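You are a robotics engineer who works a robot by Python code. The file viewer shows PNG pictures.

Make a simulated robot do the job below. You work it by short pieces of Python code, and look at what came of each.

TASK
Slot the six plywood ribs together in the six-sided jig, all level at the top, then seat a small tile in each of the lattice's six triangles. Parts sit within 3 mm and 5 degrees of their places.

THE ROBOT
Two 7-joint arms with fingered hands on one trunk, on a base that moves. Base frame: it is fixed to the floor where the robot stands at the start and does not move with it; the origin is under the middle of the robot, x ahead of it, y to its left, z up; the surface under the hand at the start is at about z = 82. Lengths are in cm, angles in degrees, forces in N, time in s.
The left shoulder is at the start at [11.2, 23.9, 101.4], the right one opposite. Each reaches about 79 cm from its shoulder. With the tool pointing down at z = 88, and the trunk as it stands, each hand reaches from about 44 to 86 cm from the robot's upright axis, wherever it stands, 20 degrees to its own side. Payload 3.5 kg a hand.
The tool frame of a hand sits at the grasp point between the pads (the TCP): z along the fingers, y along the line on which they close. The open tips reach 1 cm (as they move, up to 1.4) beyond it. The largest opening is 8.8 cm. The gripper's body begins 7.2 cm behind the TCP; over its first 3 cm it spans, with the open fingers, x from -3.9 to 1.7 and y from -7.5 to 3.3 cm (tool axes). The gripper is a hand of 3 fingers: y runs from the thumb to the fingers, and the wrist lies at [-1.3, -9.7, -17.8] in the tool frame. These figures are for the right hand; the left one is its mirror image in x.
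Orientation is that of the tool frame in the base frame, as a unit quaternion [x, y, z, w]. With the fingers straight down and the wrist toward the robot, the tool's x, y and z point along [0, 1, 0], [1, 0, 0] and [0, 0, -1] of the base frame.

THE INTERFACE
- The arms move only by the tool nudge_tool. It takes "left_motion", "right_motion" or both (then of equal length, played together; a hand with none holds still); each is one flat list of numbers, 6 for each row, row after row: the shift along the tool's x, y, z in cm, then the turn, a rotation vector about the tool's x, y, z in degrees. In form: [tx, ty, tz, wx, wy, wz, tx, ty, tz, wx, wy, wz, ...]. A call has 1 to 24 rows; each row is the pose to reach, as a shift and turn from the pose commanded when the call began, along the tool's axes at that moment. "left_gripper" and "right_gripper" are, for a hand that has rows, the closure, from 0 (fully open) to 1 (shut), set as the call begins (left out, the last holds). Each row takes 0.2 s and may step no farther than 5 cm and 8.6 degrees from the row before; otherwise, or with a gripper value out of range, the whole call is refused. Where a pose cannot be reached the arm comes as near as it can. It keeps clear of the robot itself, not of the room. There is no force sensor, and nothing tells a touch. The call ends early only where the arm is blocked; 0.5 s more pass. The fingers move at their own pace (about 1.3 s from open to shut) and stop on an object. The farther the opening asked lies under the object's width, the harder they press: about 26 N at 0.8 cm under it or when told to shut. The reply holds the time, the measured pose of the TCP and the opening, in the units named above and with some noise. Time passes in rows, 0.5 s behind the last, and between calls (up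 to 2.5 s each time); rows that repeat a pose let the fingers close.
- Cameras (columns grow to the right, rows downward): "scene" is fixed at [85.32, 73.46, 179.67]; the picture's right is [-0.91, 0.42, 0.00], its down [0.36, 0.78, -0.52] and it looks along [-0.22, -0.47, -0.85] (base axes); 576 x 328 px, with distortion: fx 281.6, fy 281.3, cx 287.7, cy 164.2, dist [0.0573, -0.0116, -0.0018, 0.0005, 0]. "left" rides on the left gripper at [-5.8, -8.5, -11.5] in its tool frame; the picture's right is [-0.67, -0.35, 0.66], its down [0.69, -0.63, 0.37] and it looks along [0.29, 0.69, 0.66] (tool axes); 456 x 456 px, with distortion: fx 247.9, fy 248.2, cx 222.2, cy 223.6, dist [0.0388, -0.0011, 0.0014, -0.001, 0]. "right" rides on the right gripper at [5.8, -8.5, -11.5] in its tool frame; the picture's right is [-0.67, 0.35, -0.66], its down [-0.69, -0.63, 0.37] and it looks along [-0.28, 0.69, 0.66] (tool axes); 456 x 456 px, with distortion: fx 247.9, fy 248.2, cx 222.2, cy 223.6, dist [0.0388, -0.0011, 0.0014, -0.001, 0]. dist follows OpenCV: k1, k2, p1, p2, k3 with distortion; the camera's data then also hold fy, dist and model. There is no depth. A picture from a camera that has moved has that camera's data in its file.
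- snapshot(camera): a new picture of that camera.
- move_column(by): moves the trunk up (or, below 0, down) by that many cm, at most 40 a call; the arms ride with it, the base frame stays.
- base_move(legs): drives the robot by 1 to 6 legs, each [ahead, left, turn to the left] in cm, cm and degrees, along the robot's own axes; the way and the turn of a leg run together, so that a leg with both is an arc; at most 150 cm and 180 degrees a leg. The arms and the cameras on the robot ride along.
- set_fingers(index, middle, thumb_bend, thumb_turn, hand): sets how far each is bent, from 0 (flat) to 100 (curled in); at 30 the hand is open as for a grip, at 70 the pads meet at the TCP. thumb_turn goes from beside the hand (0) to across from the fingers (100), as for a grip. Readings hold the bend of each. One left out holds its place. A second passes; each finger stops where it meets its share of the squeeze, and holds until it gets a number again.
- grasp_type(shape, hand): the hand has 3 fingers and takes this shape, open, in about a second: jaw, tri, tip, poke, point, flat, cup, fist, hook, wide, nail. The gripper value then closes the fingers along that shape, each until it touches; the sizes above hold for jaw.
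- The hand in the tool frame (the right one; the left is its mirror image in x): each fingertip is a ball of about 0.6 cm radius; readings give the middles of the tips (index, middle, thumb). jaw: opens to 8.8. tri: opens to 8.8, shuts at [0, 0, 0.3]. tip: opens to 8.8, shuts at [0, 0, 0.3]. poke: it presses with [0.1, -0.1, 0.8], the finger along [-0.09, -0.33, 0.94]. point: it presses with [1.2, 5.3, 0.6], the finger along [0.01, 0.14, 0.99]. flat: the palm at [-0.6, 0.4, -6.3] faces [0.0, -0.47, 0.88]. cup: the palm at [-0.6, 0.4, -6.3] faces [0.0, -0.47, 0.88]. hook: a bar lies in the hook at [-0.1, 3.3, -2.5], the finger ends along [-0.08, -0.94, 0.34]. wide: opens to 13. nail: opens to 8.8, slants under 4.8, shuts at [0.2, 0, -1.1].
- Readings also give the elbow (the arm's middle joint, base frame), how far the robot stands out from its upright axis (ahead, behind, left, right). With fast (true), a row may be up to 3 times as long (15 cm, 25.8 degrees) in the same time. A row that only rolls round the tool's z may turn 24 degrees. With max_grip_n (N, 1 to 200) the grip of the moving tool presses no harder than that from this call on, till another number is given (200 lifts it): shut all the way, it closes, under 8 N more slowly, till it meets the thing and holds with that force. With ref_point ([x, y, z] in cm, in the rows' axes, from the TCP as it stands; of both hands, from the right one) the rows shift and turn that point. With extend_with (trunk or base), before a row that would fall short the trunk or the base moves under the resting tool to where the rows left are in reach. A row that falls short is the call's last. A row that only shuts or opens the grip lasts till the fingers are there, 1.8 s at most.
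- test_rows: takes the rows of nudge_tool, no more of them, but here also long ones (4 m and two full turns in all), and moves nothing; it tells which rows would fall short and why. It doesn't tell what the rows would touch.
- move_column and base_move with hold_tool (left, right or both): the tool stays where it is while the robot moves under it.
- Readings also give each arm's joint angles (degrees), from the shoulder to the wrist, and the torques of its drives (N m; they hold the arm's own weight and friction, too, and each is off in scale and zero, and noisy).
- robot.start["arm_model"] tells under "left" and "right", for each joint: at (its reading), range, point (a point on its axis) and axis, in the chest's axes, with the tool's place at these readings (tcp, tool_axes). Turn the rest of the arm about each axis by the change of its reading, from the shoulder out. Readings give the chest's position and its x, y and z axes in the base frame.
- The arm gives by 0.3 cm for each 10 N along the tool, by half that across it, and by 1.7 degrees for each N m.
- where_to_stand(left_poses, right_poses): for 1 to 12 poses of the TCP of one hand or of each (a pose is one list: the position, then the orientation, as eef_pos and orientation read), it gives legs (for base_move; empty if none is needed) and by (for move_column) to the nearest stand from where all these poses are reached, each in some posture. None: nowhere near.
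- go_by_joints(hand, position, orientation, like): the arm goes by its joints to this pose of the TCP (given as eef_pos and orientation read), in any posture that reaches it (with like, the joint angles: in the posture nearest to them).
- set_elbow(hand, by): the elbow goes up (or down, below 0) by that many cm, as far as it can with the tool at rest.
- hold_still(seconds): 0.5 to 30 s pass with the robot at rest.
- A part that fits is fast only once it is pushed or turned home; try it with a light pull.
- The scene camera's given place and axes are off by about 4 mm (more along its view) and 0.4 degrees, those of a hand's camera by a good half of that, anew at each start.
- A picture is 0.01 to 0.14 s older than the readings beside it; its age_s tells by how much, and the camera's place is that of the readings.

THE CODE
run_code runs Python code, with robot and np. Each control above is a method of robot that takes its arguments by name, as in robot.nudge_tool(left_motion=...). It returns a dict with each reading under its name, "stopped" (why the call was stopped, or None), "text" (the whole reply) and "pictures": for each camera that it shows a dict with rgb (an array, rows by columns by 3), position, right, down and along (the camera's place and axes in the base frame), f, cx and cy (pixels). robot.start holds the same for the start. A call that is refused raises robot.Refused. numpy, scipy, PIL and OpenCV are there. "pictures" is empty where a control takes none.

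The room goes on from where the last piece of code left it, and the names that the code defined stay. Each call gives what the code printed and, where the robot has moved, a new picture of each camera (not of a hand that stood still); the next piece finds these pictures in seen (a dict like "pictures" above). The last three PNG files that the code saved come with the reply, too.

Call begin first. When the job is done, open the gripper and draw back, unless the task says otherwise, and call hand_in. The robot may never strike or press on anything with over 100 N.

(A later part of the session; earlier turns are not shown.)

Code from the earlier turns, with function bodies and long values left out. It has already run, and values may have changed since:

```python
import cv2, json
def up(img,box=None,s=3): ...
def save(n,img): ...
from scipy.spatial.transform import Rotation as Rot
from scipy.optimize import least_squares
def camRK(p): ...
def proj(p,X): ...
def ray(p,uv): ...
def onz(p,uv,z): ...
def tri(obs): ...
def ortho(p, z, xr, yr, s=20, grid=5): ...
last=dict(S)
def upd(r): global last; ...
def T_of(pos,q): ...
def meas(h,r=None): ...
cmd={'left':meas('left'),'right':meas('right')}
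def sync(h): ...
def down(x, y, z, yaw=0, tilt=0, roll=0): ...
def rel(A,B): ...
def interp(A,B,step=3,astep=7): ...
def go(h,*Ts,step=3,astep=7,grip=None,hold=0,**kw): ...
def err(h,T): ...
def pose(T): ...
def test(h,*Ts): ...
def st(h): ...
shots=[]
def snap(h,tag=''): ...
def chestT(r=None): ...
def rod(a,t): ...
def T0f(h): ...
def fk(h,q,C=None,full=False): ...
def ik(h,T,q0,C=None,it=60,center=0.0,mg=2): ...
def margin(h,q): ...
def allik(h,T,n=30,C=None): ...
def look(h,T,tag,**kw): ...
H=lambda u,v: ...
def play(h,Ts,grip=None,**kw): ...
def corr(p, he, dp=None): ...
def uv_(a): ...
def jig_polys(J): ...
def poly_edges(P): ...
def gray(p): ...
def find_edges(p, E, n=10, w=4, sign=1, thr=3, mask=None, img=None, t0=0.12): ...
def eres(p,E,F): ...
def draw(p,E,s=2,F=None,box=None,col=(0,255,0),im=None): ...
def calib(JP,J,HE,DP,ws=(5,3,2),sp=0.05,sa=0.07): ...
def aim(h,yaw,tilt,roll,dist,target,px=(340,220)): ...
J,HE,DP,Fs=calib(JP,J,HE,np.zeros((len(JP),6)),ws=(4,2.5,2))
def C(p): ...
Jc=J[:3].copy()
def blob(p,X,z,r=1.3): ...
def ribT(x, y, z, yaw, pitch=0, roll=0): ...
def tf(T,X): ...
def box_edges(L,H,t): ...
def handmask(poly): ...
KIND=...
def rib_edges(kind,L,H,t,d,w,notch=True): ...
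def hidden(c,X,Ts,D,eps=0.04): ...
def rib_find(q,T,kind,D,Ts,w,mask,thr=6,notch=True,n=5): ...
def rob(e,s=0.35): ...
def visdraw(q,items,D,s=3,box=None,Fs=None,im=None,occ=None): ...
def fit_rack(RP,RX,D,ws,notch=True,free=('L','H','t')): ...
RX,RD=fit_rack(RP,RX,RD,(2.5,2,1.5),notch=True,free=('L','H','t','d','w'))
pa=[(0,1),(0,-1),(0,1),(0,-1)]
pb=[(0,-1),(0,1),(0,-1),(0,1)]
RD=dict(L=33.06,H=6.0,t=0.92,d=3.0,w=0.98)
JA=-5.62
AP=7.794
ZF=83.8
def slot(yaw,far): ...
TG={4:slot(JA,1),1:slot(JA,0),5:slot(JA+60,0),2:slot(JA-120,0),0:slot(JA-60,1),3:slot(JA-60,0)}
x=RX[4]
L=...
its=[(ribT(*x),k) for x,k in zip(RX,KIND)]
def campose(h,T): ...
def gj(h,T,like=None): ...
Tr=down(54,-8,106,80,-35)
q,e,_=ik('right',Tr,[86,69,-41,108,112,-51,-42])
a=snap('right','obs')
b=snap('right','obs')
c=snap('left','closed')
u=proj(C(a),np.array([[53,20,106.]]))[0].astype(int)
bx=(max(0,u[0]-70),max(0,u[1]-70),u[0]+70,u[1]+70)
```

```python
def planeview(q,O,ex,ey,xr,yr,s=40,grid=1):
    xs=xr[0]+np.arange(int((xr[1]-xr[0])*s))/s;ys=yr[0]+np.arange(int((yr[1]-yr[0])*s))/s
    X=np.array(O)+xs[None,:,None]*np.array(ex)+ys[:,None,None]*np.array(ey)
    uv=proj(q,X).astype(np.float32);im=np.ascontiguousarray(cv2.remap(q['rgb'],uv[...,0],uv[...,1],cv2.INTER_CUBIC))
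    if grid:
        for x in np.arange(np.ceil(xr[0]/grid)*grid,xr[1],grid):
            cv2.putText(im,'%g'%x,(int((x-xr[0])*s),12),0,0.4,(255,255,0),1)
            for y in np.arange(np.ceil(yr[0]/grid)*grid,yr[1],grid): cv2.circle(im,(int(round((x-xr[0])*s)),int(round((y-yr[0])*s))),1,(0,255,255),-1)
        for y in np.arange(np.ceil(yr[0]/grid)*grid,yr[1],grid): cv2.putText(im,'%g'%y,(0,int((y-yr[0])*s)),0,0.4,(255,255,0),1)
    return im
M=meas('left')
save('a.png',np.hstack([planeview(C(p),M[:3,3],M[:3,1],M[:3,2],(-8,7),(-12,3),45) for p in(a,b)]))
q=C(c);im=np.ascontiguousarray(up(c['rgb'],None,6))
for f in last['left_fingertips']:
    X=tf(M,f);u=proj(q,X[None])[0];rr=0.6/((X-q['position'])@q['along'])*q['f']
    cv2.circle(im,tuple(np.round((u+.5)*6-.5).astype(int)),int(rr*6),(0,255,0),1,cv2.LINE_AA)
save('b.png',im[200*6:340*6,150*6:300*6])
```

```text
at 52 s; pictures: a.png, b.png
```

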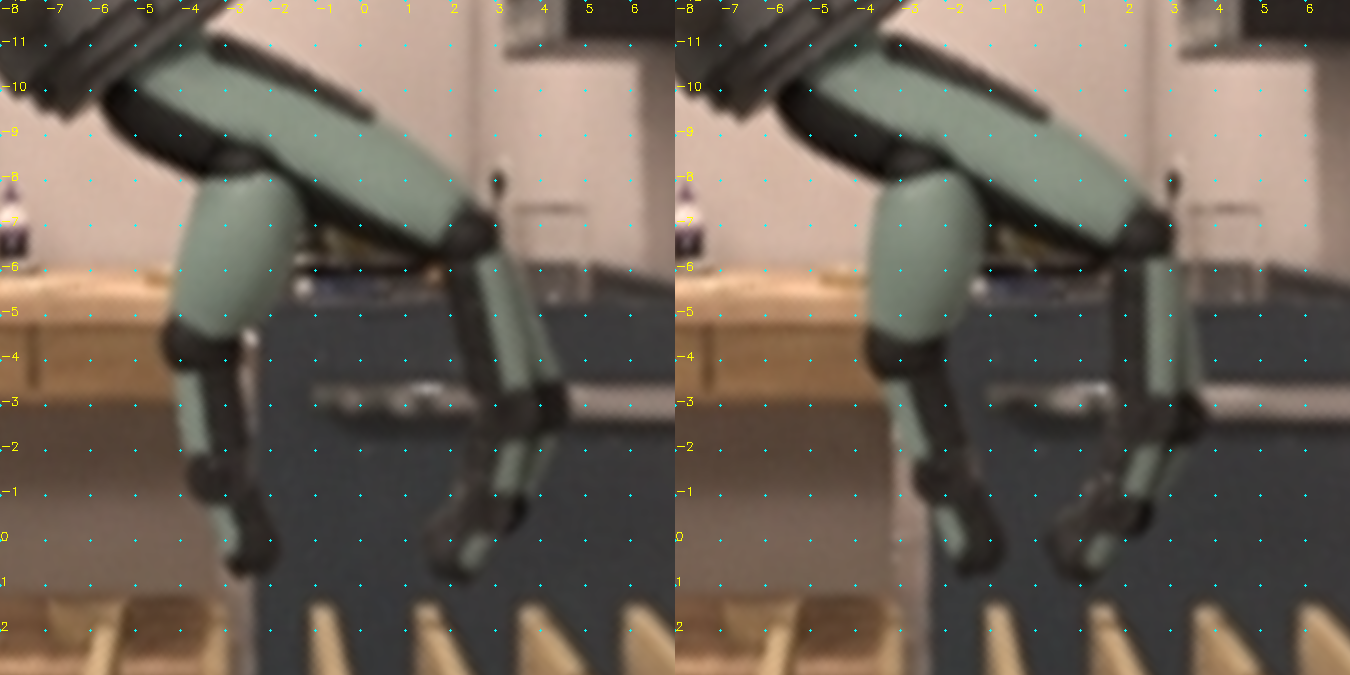

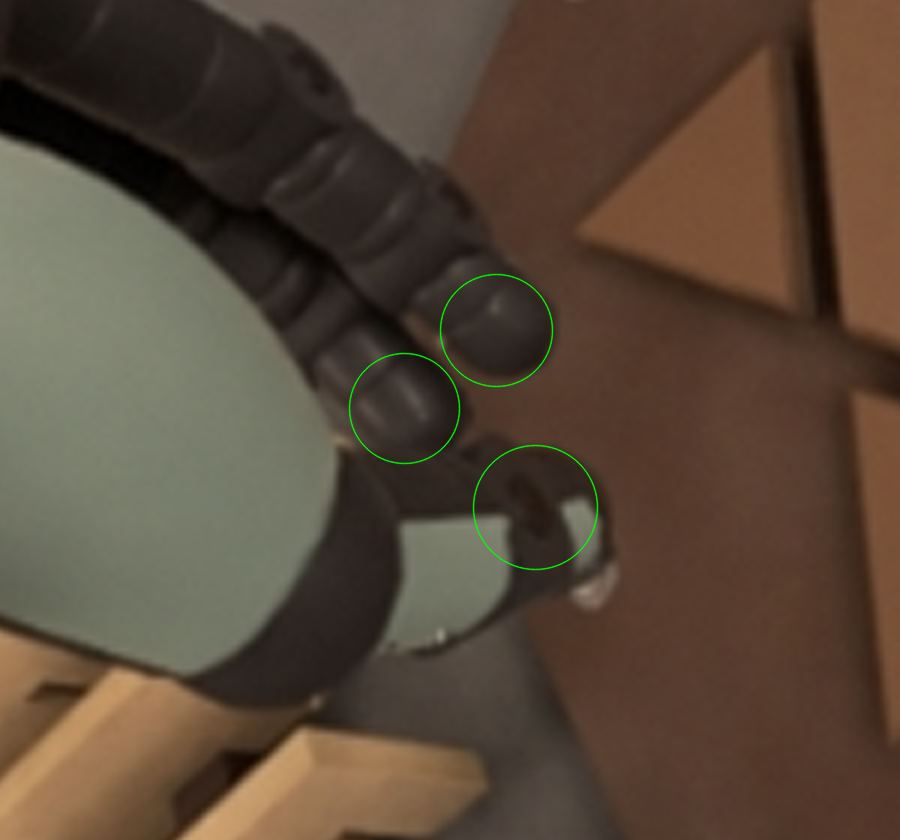

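```python
def camT(p):
    R,c,K,d=camRK(p);T=np.eye(4);T[:3,:3]=R.T;T[:3,3]=c;return T
MT={}
for h in('left','right'):
    Ds=[np.linalg.inv(p['T'])@camT(p) for p in shots if p['cam']==h]
    T=np.eye(4);T[:3,3]=np.mean([D[:3,3] for D in Ds],0);Rm=Rot.from_matrix([D[:3,:3] for D in Ds]);T[:3,:3]=Rm.mean().as_matrix();MT[h]=T
    print(h,len(Ds),T[:3,3],np.std([D[:3,3] for D in Ds],0),(Rm*Rm.mean().inv()).as_rotvec(degrees=True).std(0),T[:3,:3].T)
def toolT(p): return camT(p)@np.linalg.inv(MT[p['cam']])
def derr(M,T): return np.r_[M[:3,3]-T[:3,3],Rot.from_matrix(M[:3,:3]@T[:3,:3].T).as_rotvec(degrees=True)]
def shift(T,d):
    d=np.r_[d,np.zeros(6-len(d))];o=T.copy();o[:3,3]+=d[:3];o[:3,:3]=Rot.from_rotvec(d[3:],degrees=True).as_matrix()@T[:3,:3];return o
def now(h):
    r=last['pictures'].get(h) if 'pictures' in last else None
    p=dict(r) if r is not None else dict(robot.snapshot(camera=h)['pictures'][h])
    p['cam']=h;p['T']=meas(h);return p
def fine(h,T,n=3,tol=0.04,atol=0.1,v=True):
    for i in range(n+1):
        p=now(h);e=derr(toolT(p),T)
        if v: print('  fine',e,'| eef',err(h,T)[:3])
        if (np.abs(e[:3]).max()<tol and np.abs(e[3:]).max()<atol) or i==n:break
        go(h,shift(cmd[h],-e),hold=1)
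    return p
x=RX[4]
go('left',down(53,45,101,-5.6),down(x[0],x[1],92,x[3]),grip=0.72,hold=1);st('left')
p=fine('left',down(x[0],x[1],92,x[3]))
save('a.png',visdraw(C(p),its,RD,2))
```

```text
left 17 [ -5.84   -8.579 -11.472] [0.074 0.072 0.089] [0.058 0.102 0.082] [[-0.67  -0.349  0.655]
 [ 0.686 -0.63   0.366]
 [ 0.285  0.694  0.661]]
right 6 [  5.839  -8.539 -11.501] [0.091 0.08  0.077] [0.064 0.101 0.06 ] [[-0.67   0.349 -0.655]
 [-0.685 -0.63   0.365]
 [-0.286  0.694  0.661]]
left t 56.1 pos [52.94 50.84 92.12] yaw -5.68 z [ 0.003  0.006 -1.   ] err [ 0.036 -0.19   0.12   0.316 -0.178 -0.054] w 2.37 q [18.4, 86.7, 20.7, 93.8, 111.1, -87.7, 27.7]
  fine [ 0.019 -0.242  0.164  0.153 -0.207 -0.022] | eef [ 0.036 -0.19   0.12 ]
  fine [-0.112  0.167  0.074 -0.313  0.109  0.186] | eef [-0.134  0.21  -0.01 ]
  fine [-0.027 -0.05  -0.169  0.141 -0.067  0.073] | eef [ 0.046 -0.01  -0.19 ]
  fine [ 0.123 -0.082  0.015  0.185  0.057 -0.562] | eef [ 0.126 -0.08  -0.04 ]
at 58 s; pictures: scene, left, a.png
```

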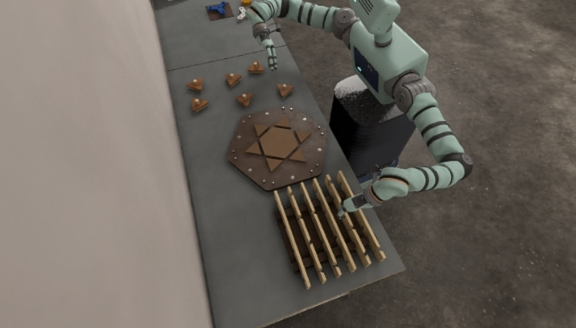

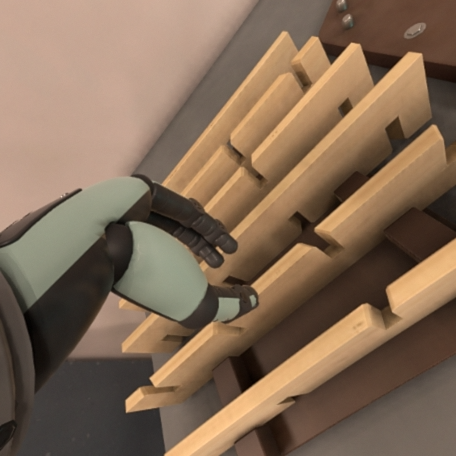

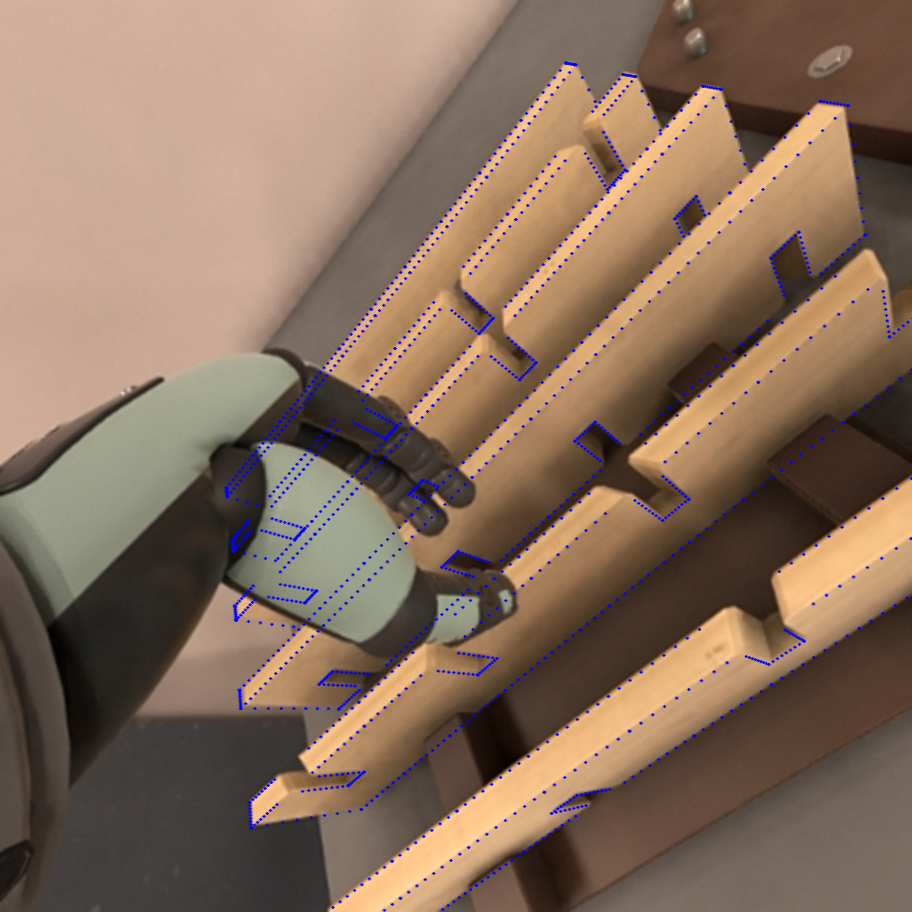

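```python
T0=down(x[0],x[1],92,x[3])
go('left',T0,hold=2)
def rep(tag):
    p=now('left');print(tag,derr(toolT(p),cmd['left']),'| eef',err('left',cmd['left']),last['left_joint angles'])
rep('start')
for i in range(2): go('left',cmd['left'],hold=1);rep('zero')
for d in [(0,.1,0)]*4+[(0,-.1,0)]*4+[(.1,0,0)]*3+[(-.1,0,0)]*3+[(0,0,-.2)]*3+[(0,0,.2)]*3:
    go('left',shift(cmd['left'],d),hold=1);rep(str(d))
```

```text
start [-0.009 -0.088  0.162  0.052  0.069  0.129] | eef [-0.004  0.02   0.25  -0.077  0.085 -0.054] [18.1, 86.8, 20.9, 93.8, 111.4, -87.8, 27.8]
zero [-0.017 -0.082  0.152  0.053  0.07   0.105] | eef [-0.004  0.02   0.24  -0.077  0.085 -0.054] [18.1, 86.8, 20.9, 93.8, 111.4, -87.8, 27.8]
zero [-0.017 -0.082  0.152  0.057  0.068  0.1  ] | eef [-0.004  0.02   0.24  -0.077  0.085 -0.054] [18.1, 86.8, 20.9, 93.8, 111.4, -87.8, 27.8]
(0, 0.1, 0) [-0.13  -0.1    0.088  0.057  0.156  0.052] | eef [-0.084 -0.14   0.17  -0.077  0.085 -0.054] [18.2, 86.9, 20.8, 93.4, 111.6, -87.9, 27.5]
(0, 0.1, 0) [-0.12  -0.196  0.09   0.064  0.15   0.063] | eef [-0.084 -0.24   0.18  -0.077  0.085 -0.054] [18.2, 86.9, 20.8, 93.4, 111.6, -87.8, 27.5]
(0, 0.1, 0) [-0.093 -0.033  0.139  0.115  0.057  0.085] | eef [-0.204 -0.11   0.18  -0.077  0.085 -0.054] [18.1, 86.8, 21.0, 93.1, 111.7, -88.0, 27.1]
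(0, 0.1, 0) [-0.072 -0.095  0.218  0.042  0.021  0.037] | eef [-0.154 -0.1    0.04  -0.077  0.085 -0.054] [17.9, 86.7, 21.3, 93.1, 111.7, -88.0, 27.0]
(0, -0.1, 0) [-0.047  0.089  0.223  0.125 -0.024  0.085] | eef [-0.044 -0.18   0.08  -0.077  0.085 -0.054] [18.2, 86.8, 20.9, 93.1, 111.6, -87.9, 27.2]
(0, -0.1, 0) [-0.076  0.139  0.233  0.121 -0.029  0.087] | eef [-0.074 -0.13   0.08  -0.077  0.085 -0.054] [18.1, 86.8, 21.0, 93.3, 111.6, -87.9, 27.3]
(0, -0.1, 0) [ 0.027 -0.101  0.184  0.003  0.094  0.111] | eef [-0.014 -0.12   0.2    0.008  0.162 -0.054] [18.3, 87.0, 20.6, 93.3, 111.6, -87.7, 27.4]
(0, -0.1, 0) [-0.092 -0.097  0.061 -0.064  0.071  0.036] | eef [-0.094  0.04   0.13  -0.077  0.085 -0.054] [18.3, 87.0, 20.7, 93.5, 111.6, -87.7, 27.6]
(0.1, 0, 0) [ 0.098 -0.021  0.13  -0.048  0.022 -0.075] | eef [ 0.016 -0.19   0.08  -0.077  0.085 -0.054] [18.7, 87.0, 20.1, 93.3, 111.5, -87.5, 27.5]
(0.1, 0, 0) [0.085 0.074 0.011 0.116 0.174 0.065] | eef [-0.004 -0.17   0.14   0.008  0.162 -0.054] [19.2, 87.1, 19.6, 93.1, 111.5, -87.4, 27.4]
(0.1, 0, 0) [0.007 0.113 0.032 0.114 0.165 0.062] | eef [-0.074 -0.13   0.15   0.008  0.162 -0.054] [19.3, 87.1, 19.4, 92.9, 111.5, -87.4, 27.3]
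(-0.1, 0, 0) [0.102 0.045 0.046 0.122 0.144 0.061] | eef [ 0.016 -0.2    0.17  -0.077  0.085 -0.054] [19.3, 87.2, 19.5, 93.1, 111.5, -87.4, 27.5]
(-0.1, 0, 0) [-0.044 -0.055  0.087 -0.009  0.004  0.102] | eef [-0.134 -0.06   0.12  -0.077  0.085 -0.054] [18.4, 87.0, 20.4, 93.4, 111.5, -87.6, 27.5]
(-0.1, 0, 0) [-0.063 -0.009  0.076  0.031  0.033  0.028] | eef [-0.064 -0.05   0.1   -0.077  0.085 -0.054] [18.2, 87.0, 20.7, 93.4, 111.6, -87.7, 27.4]
(0, 0, -0.2) [-0.03  -0.021  0.132  0.085  0.023  0.011] | eef [ 0.036  0.05   0.04  -0.077  0.085 -0.054] [19.2, 85.1, 20.1, 93.7, 110.2, -88.7, 27.8]
(0, 0, -0.2) [-0.134 -0.068  0.063  0.131  0.164 -0.033] | eef [-0.024 -0.01   0.19   0.008  0.162 -0.054] [19.1, 84.9, 20.1, 93.8, 110.0, -88.6, 27.8]
(0, 0, -0.2) [-0.031 -0.107  0.186  0.044 -0.028  0.023] | eef [-0.054  0.1    0.19  -0.077  0.085 -0.054] [19.1, 84.7, 20.0, 93.8, 109.7, -88.4, 27.6]
(0, 0, 0.2) [-0.024  0.078  0.071  0.082  0.088  0.135] | eef [ 0.066 -0.04   0.06   0.008  0.162 -0.054] [19.2, 85.0, 20.0, 93.7, 110.0, -88.5, 27.7]
(0, 0, 0.2) [-0.145 -0.019  0.096  0.117  0.014 -0.02 ] | eef [-0.164  0.07   0.12  -0.077  0.085 -0.054] [18.9, 85.2, 20.5, 93.8, 110.3, -88.7, 27.8]
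(0, 0, 0.2) [-0.023 -0.089  0.042  0.089  0.085  0.017] | eef [-0.204 -0.08   0.21  -0.077  0.085 -0.054] [19.1, 85.4, 20.4, 93.6, 110.6, -88.8, 27.8]
at 70 s; pictures: scene
```

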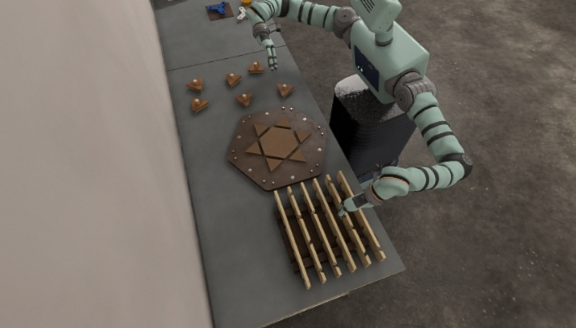

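```python
cmd['left']=shift(cmd['left'],[-0.05,-0.06,0.12])
def rep(tag='',h='left'):
    p=now(h);print(tag,'cam',derr(toolT(p),cmd[h]),'| eef',err(h,cmd[h])[:3],'w',last[h+'_width'],'tq',last[h+'_joint torques']);return p
go('left',down(x[0],x[1],89.5,x[3]),step=1);rep('a')
go('left',down(x[0],x[1],87.4,x[3]),step=0.7,hold=1);p=rep('b')
save('a.png',visdraw(C(p),its,RD,2))
```

```text
a cam [-0.063  0.07  -0.051  0.13   0.063 -0.043] | eef [-0.074  0.04  -0.09 ] w 2.37 tq [5.5, 13.71, 7.26, 1.64, 0.01, 0.38, 0.05]
b cam [-0.183 -0.073 -0.103  0.007  0.077  0.033] | eef [-0.064 -0.15  -0.16 ] w 2.37 tq [5.4, 13.74, 7.1, 1.85, 0.07, 0.3, 0.08]
at 73 s; pictures: scene, left, a.png
```

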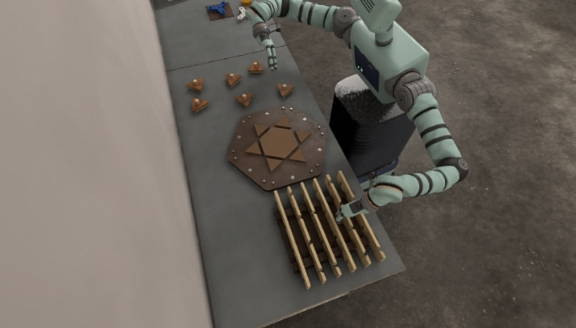

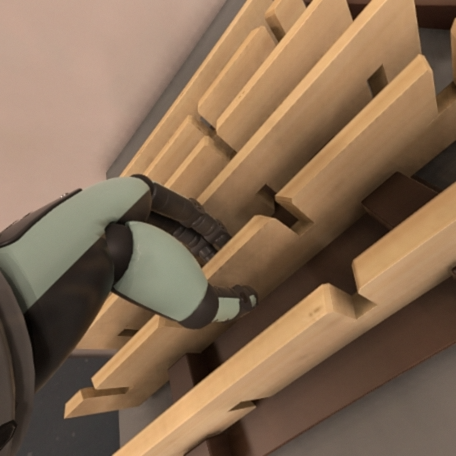

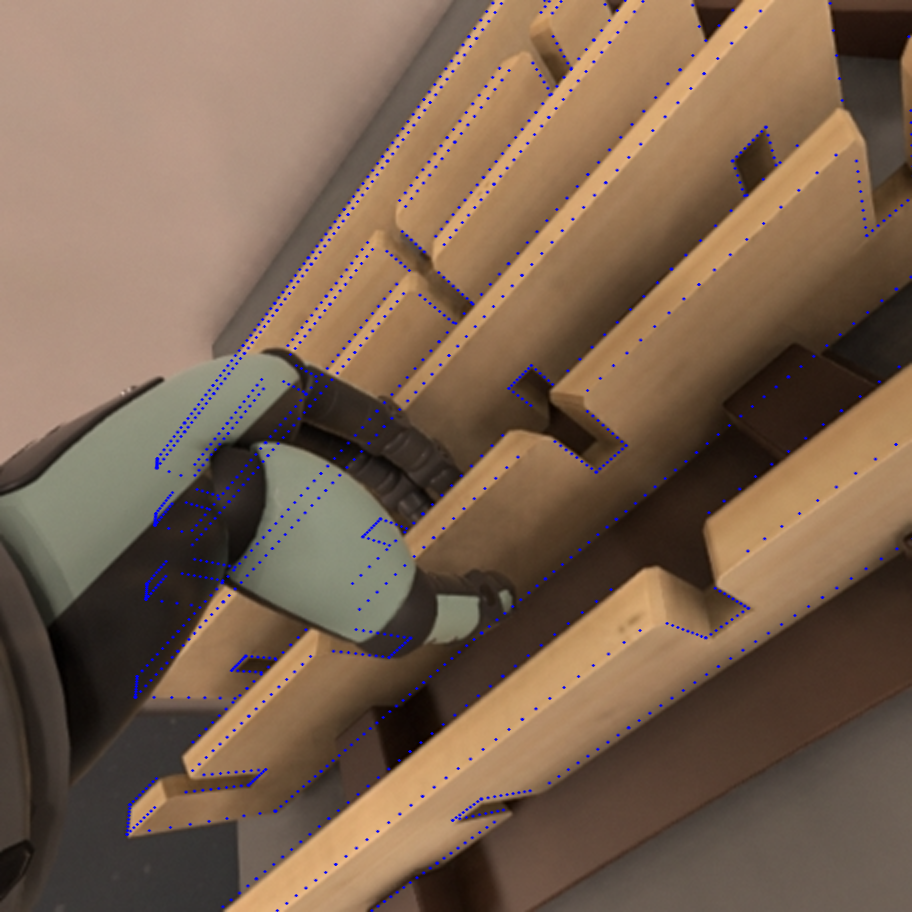

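```python
go('left',shift(cmd['left'],[0.12,0.05,0]),hold=1)
go('left',cmd['left'],grip=1.0,hold=4);p1=rep('closed');print(last['left_fingertips'])
go('left',shift(cmd['left'],[0,0,1.0]),step=0.5);rep('lift1')
go('left',shift(cmd['left'],[0,0,3.0]),step=1);p2=rep('lift4');print(last['left_fingertips'])
G0=np.linalg.inv(down(x[0],x[1],87.3,x[3]))@ribT(*x)
save('a.png',visdraw(C(p1),[its[4]],RD,2))
save('b.png',visdraw(C(p2),[(toolT(p2)@G0,KIND[4])],RD,2))
```

```text
closed cam [-0.044  0.016 -0.087 -0.013  0.026  0.052] | eef [-0.044 -0.05  -0.03 ] w 0.19 tq [6.42, 13.85, 7.2, 1.62, 0.12, 0.32, 0.06]
[[-0.44, 0.59, 0.47], [0.78, 0.6, 0.26], [0.03, -0.86, 0.19]]
lift1 cam [-0.097  0.062  0.092  0.047  0.13   0.075] | eef [-0.014  0.06   0.   ] w 0.18 tq [6.16, 14.0, 7.28, 1.62, 0.0, 0.36, 0.06]
lift4 cam [ 0.031 -0.144 -0.091  0.041  0.08  -0.015] | eef [-0.004 -0.04   0.03 ] w 0.18 tq [6.46, 14.48, 7.19, 1.35, 0.07, 0.4, 0.07]
[[-0.44, 0.59, 0.47], [0.78, 0.6, 0.26], [0.03, -0.86, 0.19]]
at 77 s; pictures: scene, left, a.png, b.png
```

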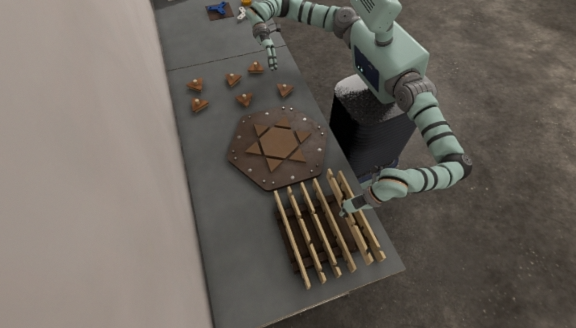

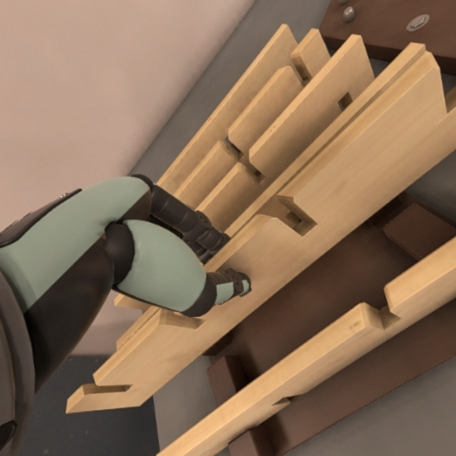

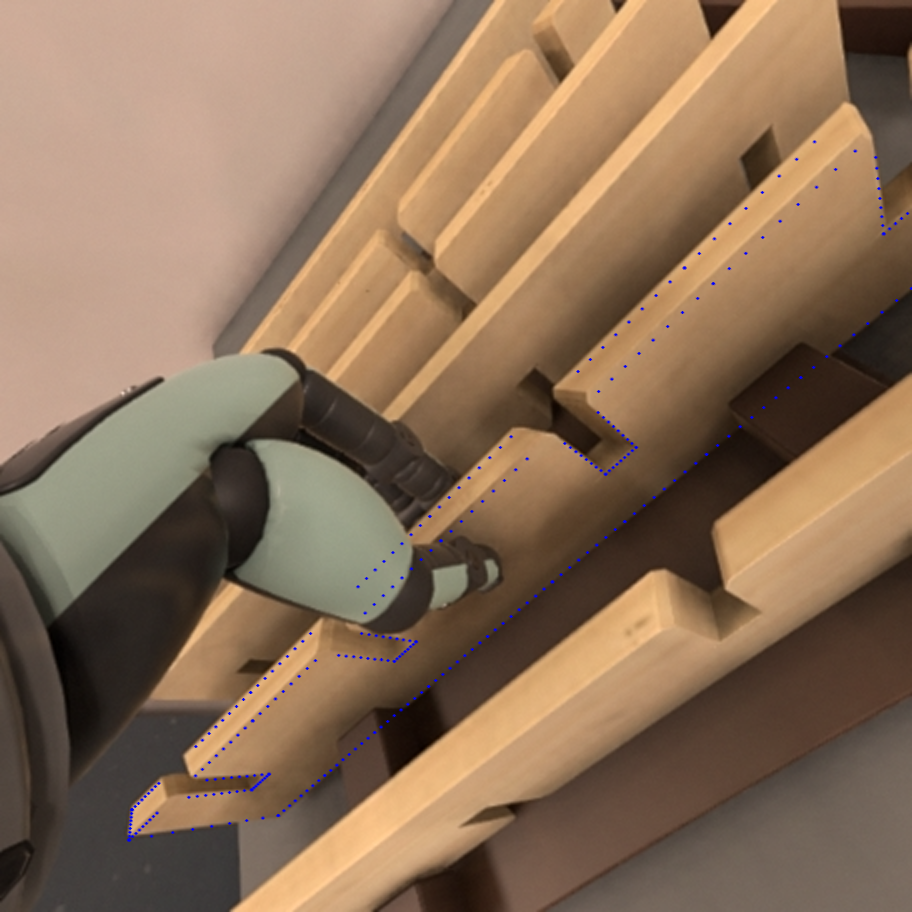

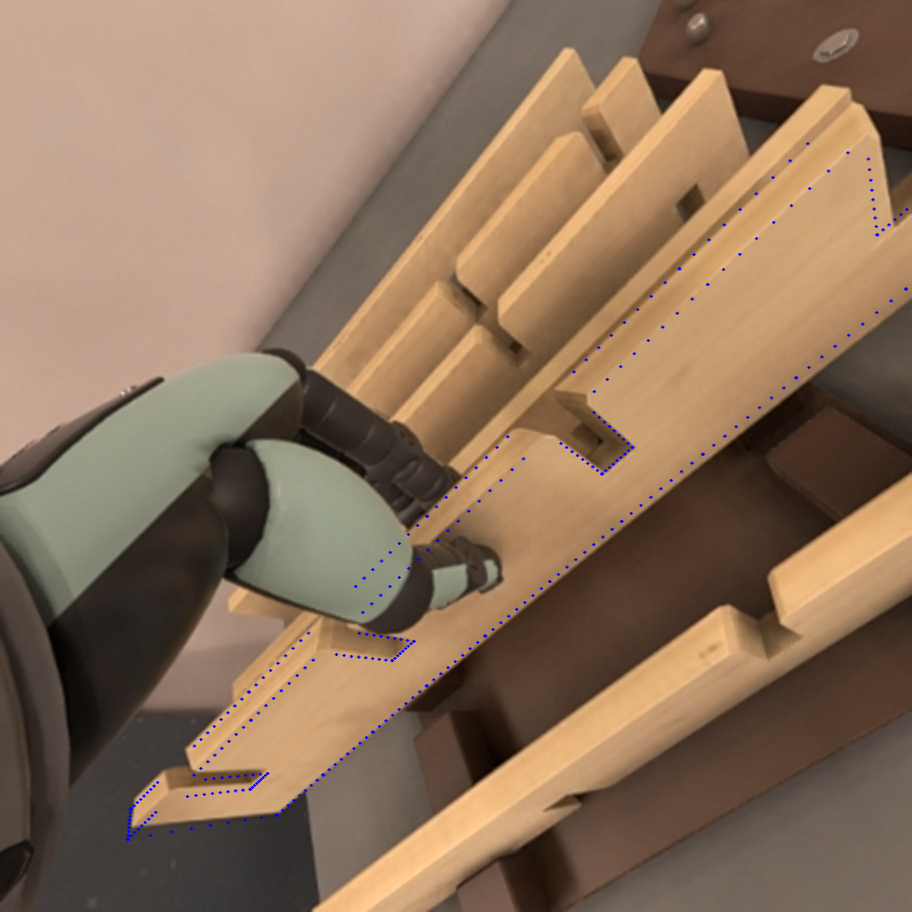

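```python
go('left',down(x[0],x[1],98,x[3]),down(66,20,97,JA),down(68.14,10.22,93,JA),step=2,hold=3);p=rep('over');shots.append(p);p['tag']='hold'
pr=snap('right','obs')
save('a.png',up(p['rgb'],(200,20,456,300),4))
save('b.png',up(p['rgb'],(50,260,260,430),5))
save('c.png',draw(C(pr),tf(toolT(p)@G0,rib_edges(KIND[4],**RD)),3,None,(0,150,300,456)))
```

```text
over cam [-0.018 -0.02  -0.067  0.163  0.121  0.038] | eef [ 0.06 -0.14 -0.09] w 0.0 tq [16.47, 5.48, 7.01, 2.08, -0.31, 0.2, 0.07]
at 84 s; pictures: scene, left, a.png, b.png, c.png
```

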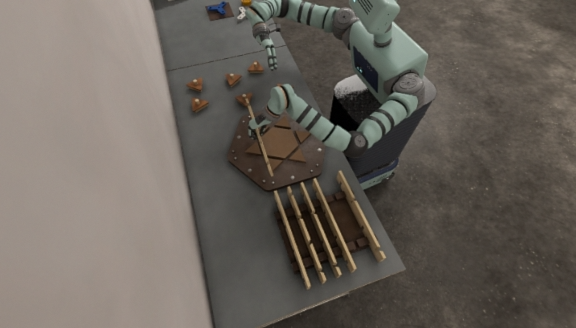

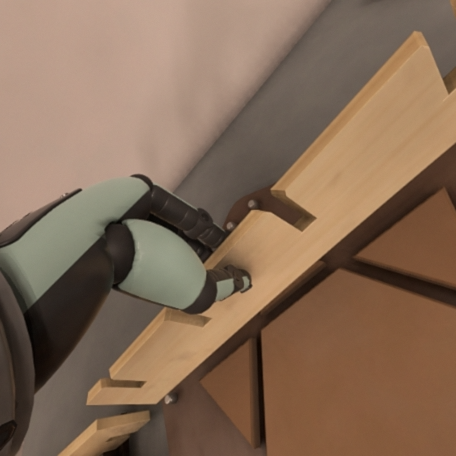

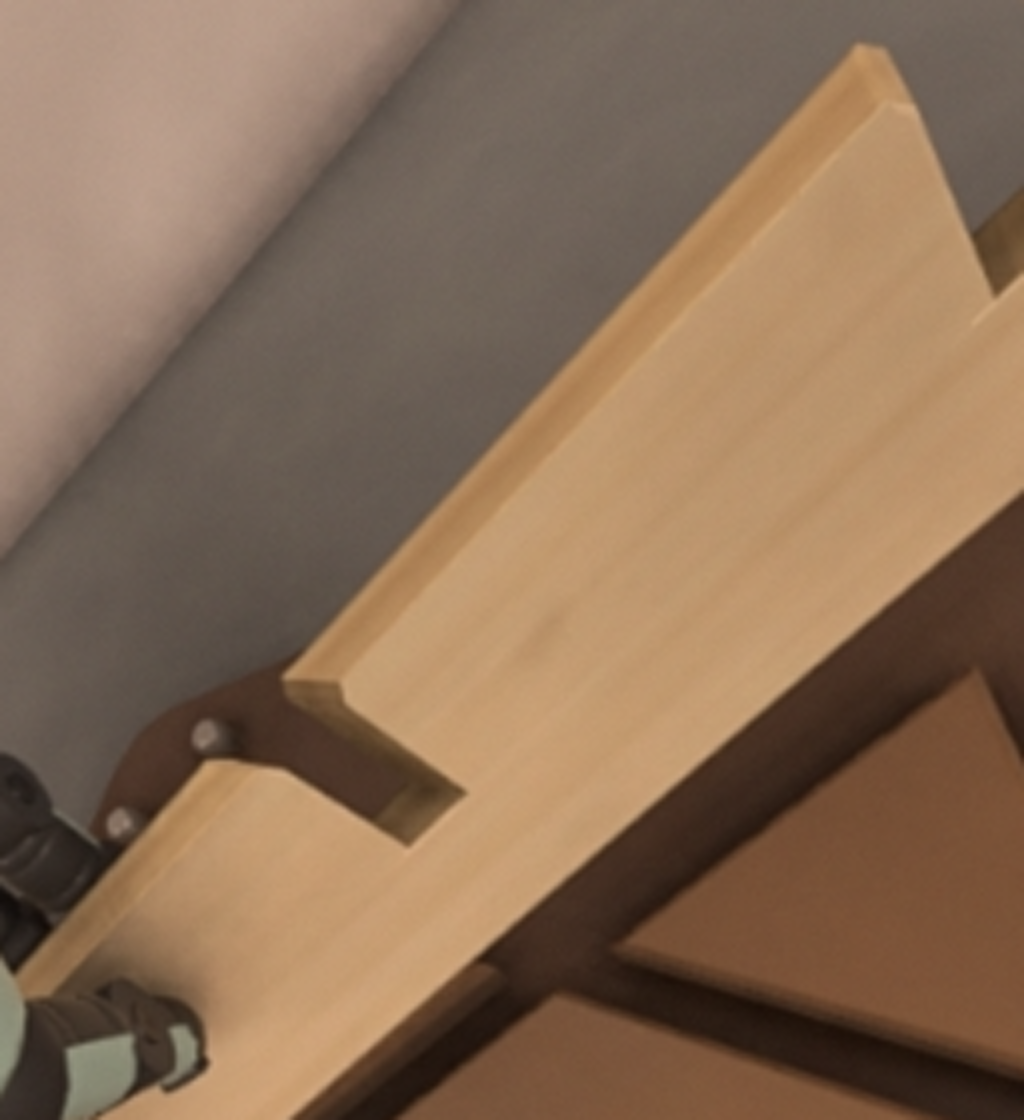

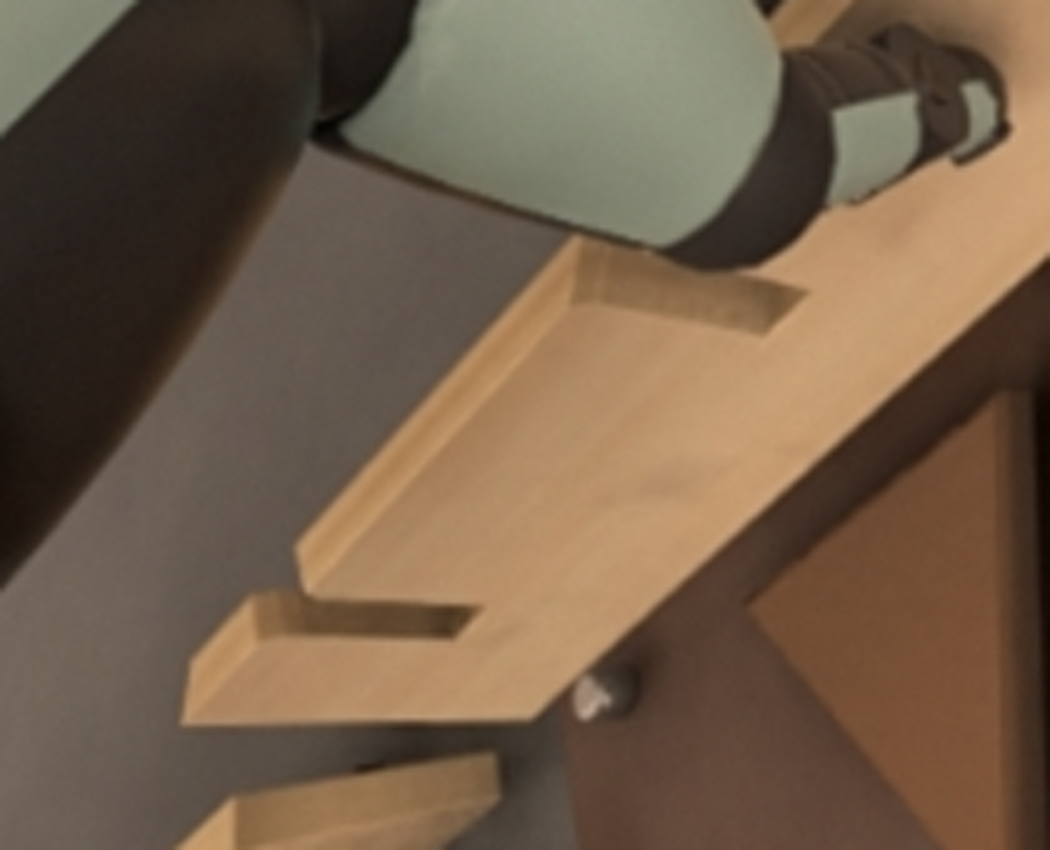

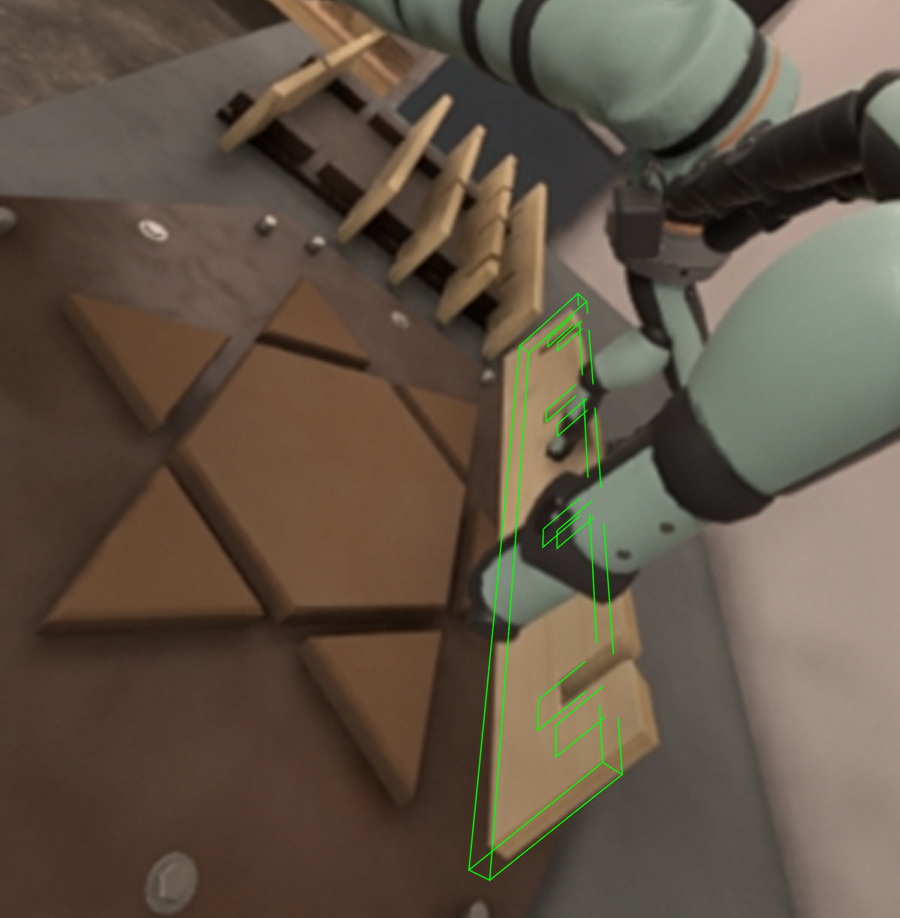

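```python
print(last['left_fingertips'],last['left_bend'])
MCL=handmask([[(0,222),(70,186),(140,170),(200,200),(234,232),(215,262),(258,268),(256,298),(215,312),(190,324),(110,296),(40,395),(35,456),(0,456)]])
def dT(v):
    D=np.eye(4);D[:3,3]=v[:3];D[:3,:3]=Rot.from_rotvec(v[3:6],degrees=True).as_matrix();return D
def ribpar(T):
    e=Rot.from_matrix(T[:3,:3]).as_euler('ZYX',degrees=True);return np.r_[T[:3,3],(e[0]+90+180)%360-180,e[1],e[2]]
q=C(p);Tg=toolT(p)@G0
# hand-picked corners on the near face (y=-t/2)
def pts(D):
    t=D['t'];hw=D['w']/2/np.cos(np.pi/6);k=np.tan(np.pi/6)*t/2
    return np.array([[-D['L']/2,-t/2,0],[-D['L']/2,-t/2,-D['H']],[-D['L']/2,t/2,0],[4.5+k-hw,-t/2,-D['d']],[4.5+k+hw,-t/2,-D['d']],[-13.5+k-hw,-t/2,-D['d']],[-13.5+k+hw,-t/2,-D['d']],[-4.5-k-hw,-t/2,-D['d']],[-4.5-k+hw,-t/2,-D['d']],[13.5-k-hw,-t/2,-D['d']]])
A=lambda u,v:(200+(u+.5)/4-.5,20+(v+.5)/4-.5);B=lambda u,v:(50+(u+.5)/5-.5,260+(v+.5)/5-.5)
uv=np.array([B(180,725),B(535,720),B(190,662),A(410,848),A(468,793),B(453,640),B(484,604),B(766,336),B(810,293),A(995,298)])
def f(x):
    D={**RD,'t':x[6],'w':x[7],'d':x[8]};return (proj(q,tf(Tg@dT(x),pts(D)))-uv).ravel()
o=least_squares(f,np.r_[np.zeros(6),.9,1,3]);print(o.x,o.fun)
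Tg=Tg@dT(o.x);print(ribpar(Tg))
```

```text
[[-0.69, 0.69, 0.47], [1.14, 0.73, 0.35], [-0.08, -0.77, 0.18]] [67.0, 67.0, 68.0, 100.0]
[ 0.053  0.323 -0.02  -7.693 -5.096 -1.354  0.885  0.924  2.953] [ 0.213  0.383 -0.839  0.043  0.418 -0.166 -0.16  -0.191 -0.358  0.023 -0.169 -0.042  0.571  0.366 -0.278 -0.096  0.172 -0.442  0.292  0.15 ]
[68.441 10.112 94.309 -6.589 -4.854 -7.7  ]
at 84 s; pictures: none, as the robot has not moved
```

```python
RD=dict(L=33.03,H=6.0,t=0.9,d=2.98,w=0.93)
placed={}
JE=poly_edges(jig_polys([Jc[0],Jc[1],84.7,JA,AP,1.162]))
def vis(q,E,F,Ts):
    if len(F)==0:return F
    i=F[:,0].astype(int);X=E[i,0]+(E[i,1]-E[i,0])*F[:,1:2]
    return F[~hidden(q['position'],X,Ts,RD)]
def grow(Ts): return Ts
def fit_cam(p,mask,occ=[],ws=(3,2),extra=None,v=False):
    # refine this picture's pose on the jig's edges and the placed ribs
    gray(p);dp=np.zeros(6);he=HE[p['cam']]
    Ts=[T for T in placed.values()]
    Er=np.concatenate([tf(T,rib_edges(KIND[k],**RD)) for k,T in placed.items()]) if placed else np.zeros((0,2,3))
    big={**RD,'t':RD['t']+0.5,'H':RD['H']+0.3,'L':RD['L']+0.4}
    for w in ws:
        q=corr(p,he,dp)
        F=find_edges(q,JE,n=12,w=w,mask=mask,thr=4)
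        if len(F):
            i=F[:,0].astype(int);X=JE[i,0]+(JE[i,1]-JE[i,0])*F[:,1:2]
            F=F[~hidden(q['position'],X,[shift(T,[0,0,.25]) for T in Ts+occ],big)]
        F2=vis(q,Er,find_edges(q,Er,n=4,w=w,sign=0,thr=6,mask=mask,t0=0.18),Ts+occ) if placed else np.zeros((0,7))
        def f(x):
            q=corr(p,he,x);return np.r_[0.5*rob(eres(q,JE,F)),0.5*rob(eres(q,Er,F2)) if len(F2) else [],x/np.array([.07]*3+[.07]*3)]
        dp=least_squares(f,dp).x
    if v: print('  cam n',len(F),len(F2),'dp',dp)
    return corr(p,he,dp)
def fit_rib(qs,masks,T,k,occ=[],ws=(6,4,2.5,1.5),v=True,prior=None):
    E0=rib_edges(KIND[k],**RD)
    for w in ws:
        Fs=[rib_find(q,T,KIND[k],RD,[T]+occ,w,m,thr=4) for q,m in zip(qs,masks)]
        def f(x):
            E=tf(T@dT(x),E0);r=[rob(eres(q,E,F),max(0.35,w/4)) for q,F in zip(qs,Fs) if len(F)]
            return np.concatenate(r+[x/np.array([1,1,1,5,5,5])])
        o=least_squares(f,np.zeros(6));T=T@dT(o.x)
    e=np.concatenate([eres(q,tf(T,E0),F) for q,F in zip(qs,Fs) if len(F)])
    if v: print('  rib',ribpar(T),'n',len(e),'med %.2f'%np.median(np.abs(e)))
    return T
def tool_of(q,p):
    # tool pose that goes with the refined picture q
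    return camT(q)@np.linalg.inv(camT(C(p)))@toolT(p)
G=np.linalg.inv(toolT(p))@Tg
def inhand(k,ws=(6,4,2.5,1.5),show='a',world=True):
    global G,Tcur,qcur,Mcur
    p=now('left');gray(p);T=toolT(p)@G
    T=fit_rib([C(p)],[MCL],T,k,ws=ws,v=False);G=np.linalg.inv(toolT(p))@T
    q=fit_cam(p,MCL,[T],v=True) if world else C(p)
    Mcur=tool_of(q,p);T=fit_rib([q],[MCL],Mcur@G,k,ws=(1.5,),occ=list(placed.values()));G=np.linalg.inv(Mcur)@T;Tcur=T;qcur=q
    print('  in hand',rel(G0,G),'tool err',derr(Mcur,cmd['left']),'tips',last['left_fingertips'],last['left_width'])
    print('  rib vs slot',rel(TG[k],T))
    if show: save(show+'.png',visdraw(q,[(T,KIND[k])]+[(TT,KIND[j]) for j,TT in placed.items()],RD,2))
    return T
inhand(4)
go('left',cmd['left'],hold=10);inhand(4,show='b')
```

```text
cam n 91 0 dp [-0.056 -0.101  0.06  -0.008  0.007  0.014]
  rib [68.396 10.021 94.403 -6.564 -4.985 -7.544] n 148 med 0.07
  in hand [ 0.042  0.335  0.016 -7.531 -5.22  -1.345] tool err [-0.077 -0.121 -0.009  0.155  0.127  0.052] tips [[-0.69, 0.69, 0.47], [1.14, 0.73, 0.35], [-0.08, -0.77, 0.18]] 0.0
  rib vs slot [ 0.172  0.272  4.603 -7.58  -4.916 -1.271]
  cam n 101 0 dp [-0.052 -0.109  0.075 -0.002  0.003 -0.015]
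  rib [68.094 10.123 94.435 -7.74  -2.87  -2.262] n 152 med 0.07
  in hand [-0.03   0.016  0.03  -2.264 -3.149 -2.201] tool err [-0.068 -0.121  0.009  0.168  0.123  0.018] tips [[-0.57, 0.56, 0.35], [0.93, 0.64, 0.39], [0.01, -1.02, 0.15]] 0.0
  rib vs slot [ 0.101 -0.039  4.635 -2.314 -2.827 -2.176]
at 87 s; pictures: scene, a.png, b.png
```

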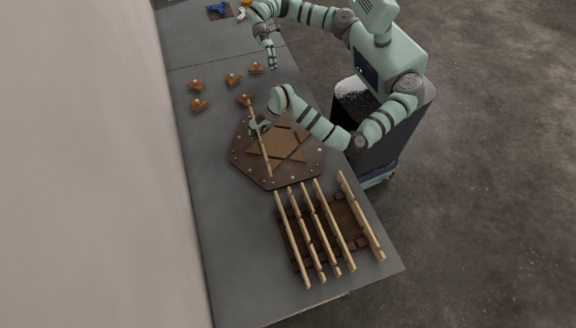

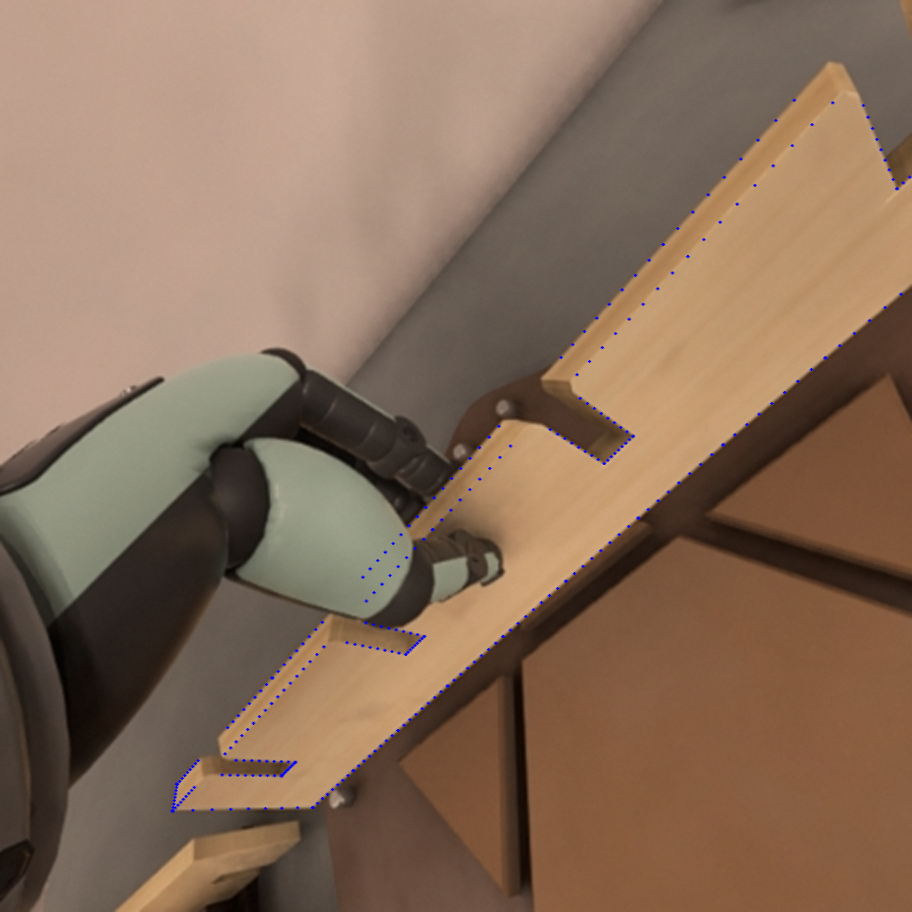

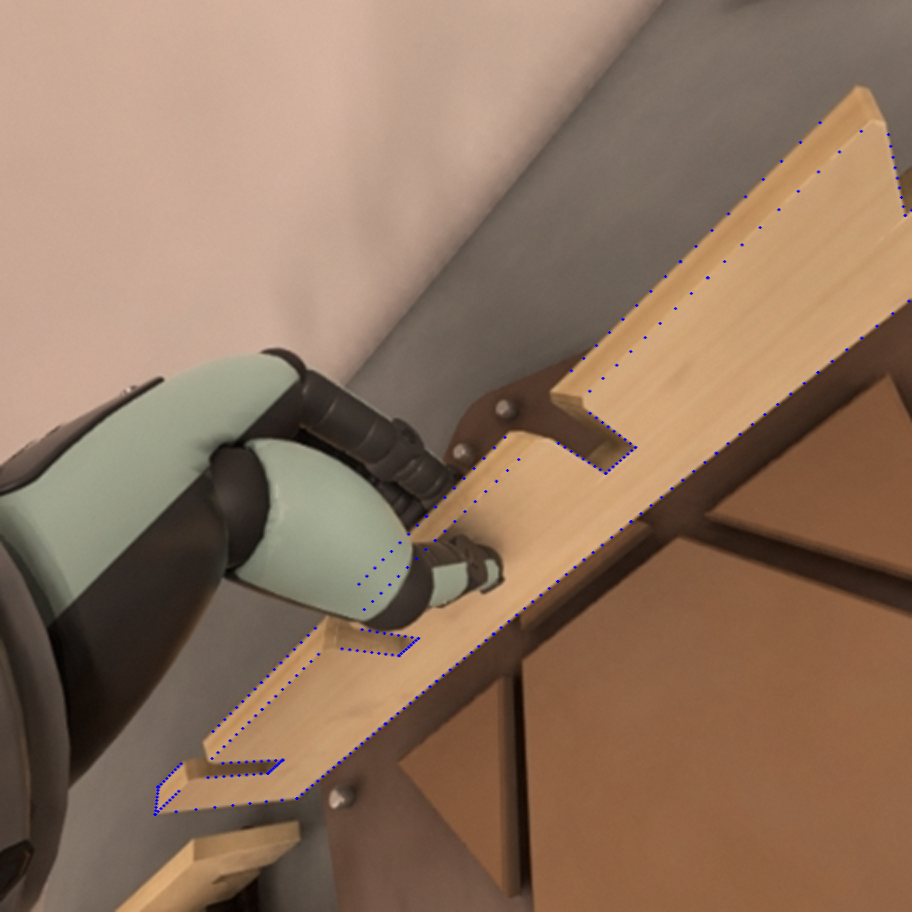

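```python
go('left',cmd['left'],hold=3,max_grip_n=10);inhand(4,ws=(9,6,4,2.5,1.5))
for i in range(3):
    go('left',cmd['left'],hold=5);inhand(4,show='b')
```

```text
cam n 98 0 dp [-0.054 -0.114  0.077  0.     0.004 -0.015]
  rib [68.038 10.071 94.401 -7.8   -2.66  -1.949] n 146 med 0.08
  in hand [ 0.02  -0.034 -0.007 -1.95  -2.939 -2.239] tool err [-0.07  -0.129  0.01   0.163  0.122  0.009] tips [[-0.63, 0.64, 0.4], [0.93, 0.64, 0.39], [0.03, -1.08, 0.28]] 0.11
  rib vs slot [ 0.158 -0.089  4.601 -1.999 -2.622 -2.224]
  cam n 101 0 dp [-0.052 -0.119  0.07  -0.007  0.003 -0.003]
  rib [68.034 10.091 94.389 -6.699 -2.318 -2.281] n 147 med 0.08
  in hand [-0.002 -0.041 -0.011 -2.259 -2.612 -1.158] tool err [-0.069 -0.131  0.003  0.162  0.12   0.026] tips [[-0.63, 0.64, 0.4], [1.05, 0.74, 0.34], [0.03, -1.08, 0.28]] 0.12
  rib vs slot [ 0.138 -0.095  4.589 -2.303 -2.296 -1.125]
  cam n 89 0 dp [-0.034 -0.065  0.037 -0.001  0.001 -0.025]
  rib [68.053 10.144 94.356 -6.716 -2.323 -2.279] n 146 med 0.08
  in hand [-0.002 -0.041 -0.011 -2.255 -2.624 -1.158] tool err [-0.049 -0.079 -0.03   0.169  0.121  0.009] tips [[-0.63, 0.64, 0.4], [1.05, 0.74, 0.34], [0.03, -1.08, 0.28]] 0.12
  rib vs slot [ 0.084 -0.081  4.556 -2.301 -2.301 -1.142]
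  cam n 99 0 dp [-0.051 -0.113  0.066 -0.004  0.002 -0.007]
  rib [68.029 10.122 94.388 -7.836 -2.428 -2.363] n 146 med 0.08
  in hand [-0.026 -0.05  -0.009 -2.365 -2.7   -2.297] tool err [-0.067 -0.125  0.     0.164  0.118  0.024] tips [[-0.65, 0.46, 0.38], [1.05, 0.74, 0.34], [0.03, -1.08, 0.28]] 0.17
  rib vs slot [ 0.108 -0.103  4.588 -2.409 -2.382 -2.266]
at 92 s; pictures: scene, a.png, b.png
```

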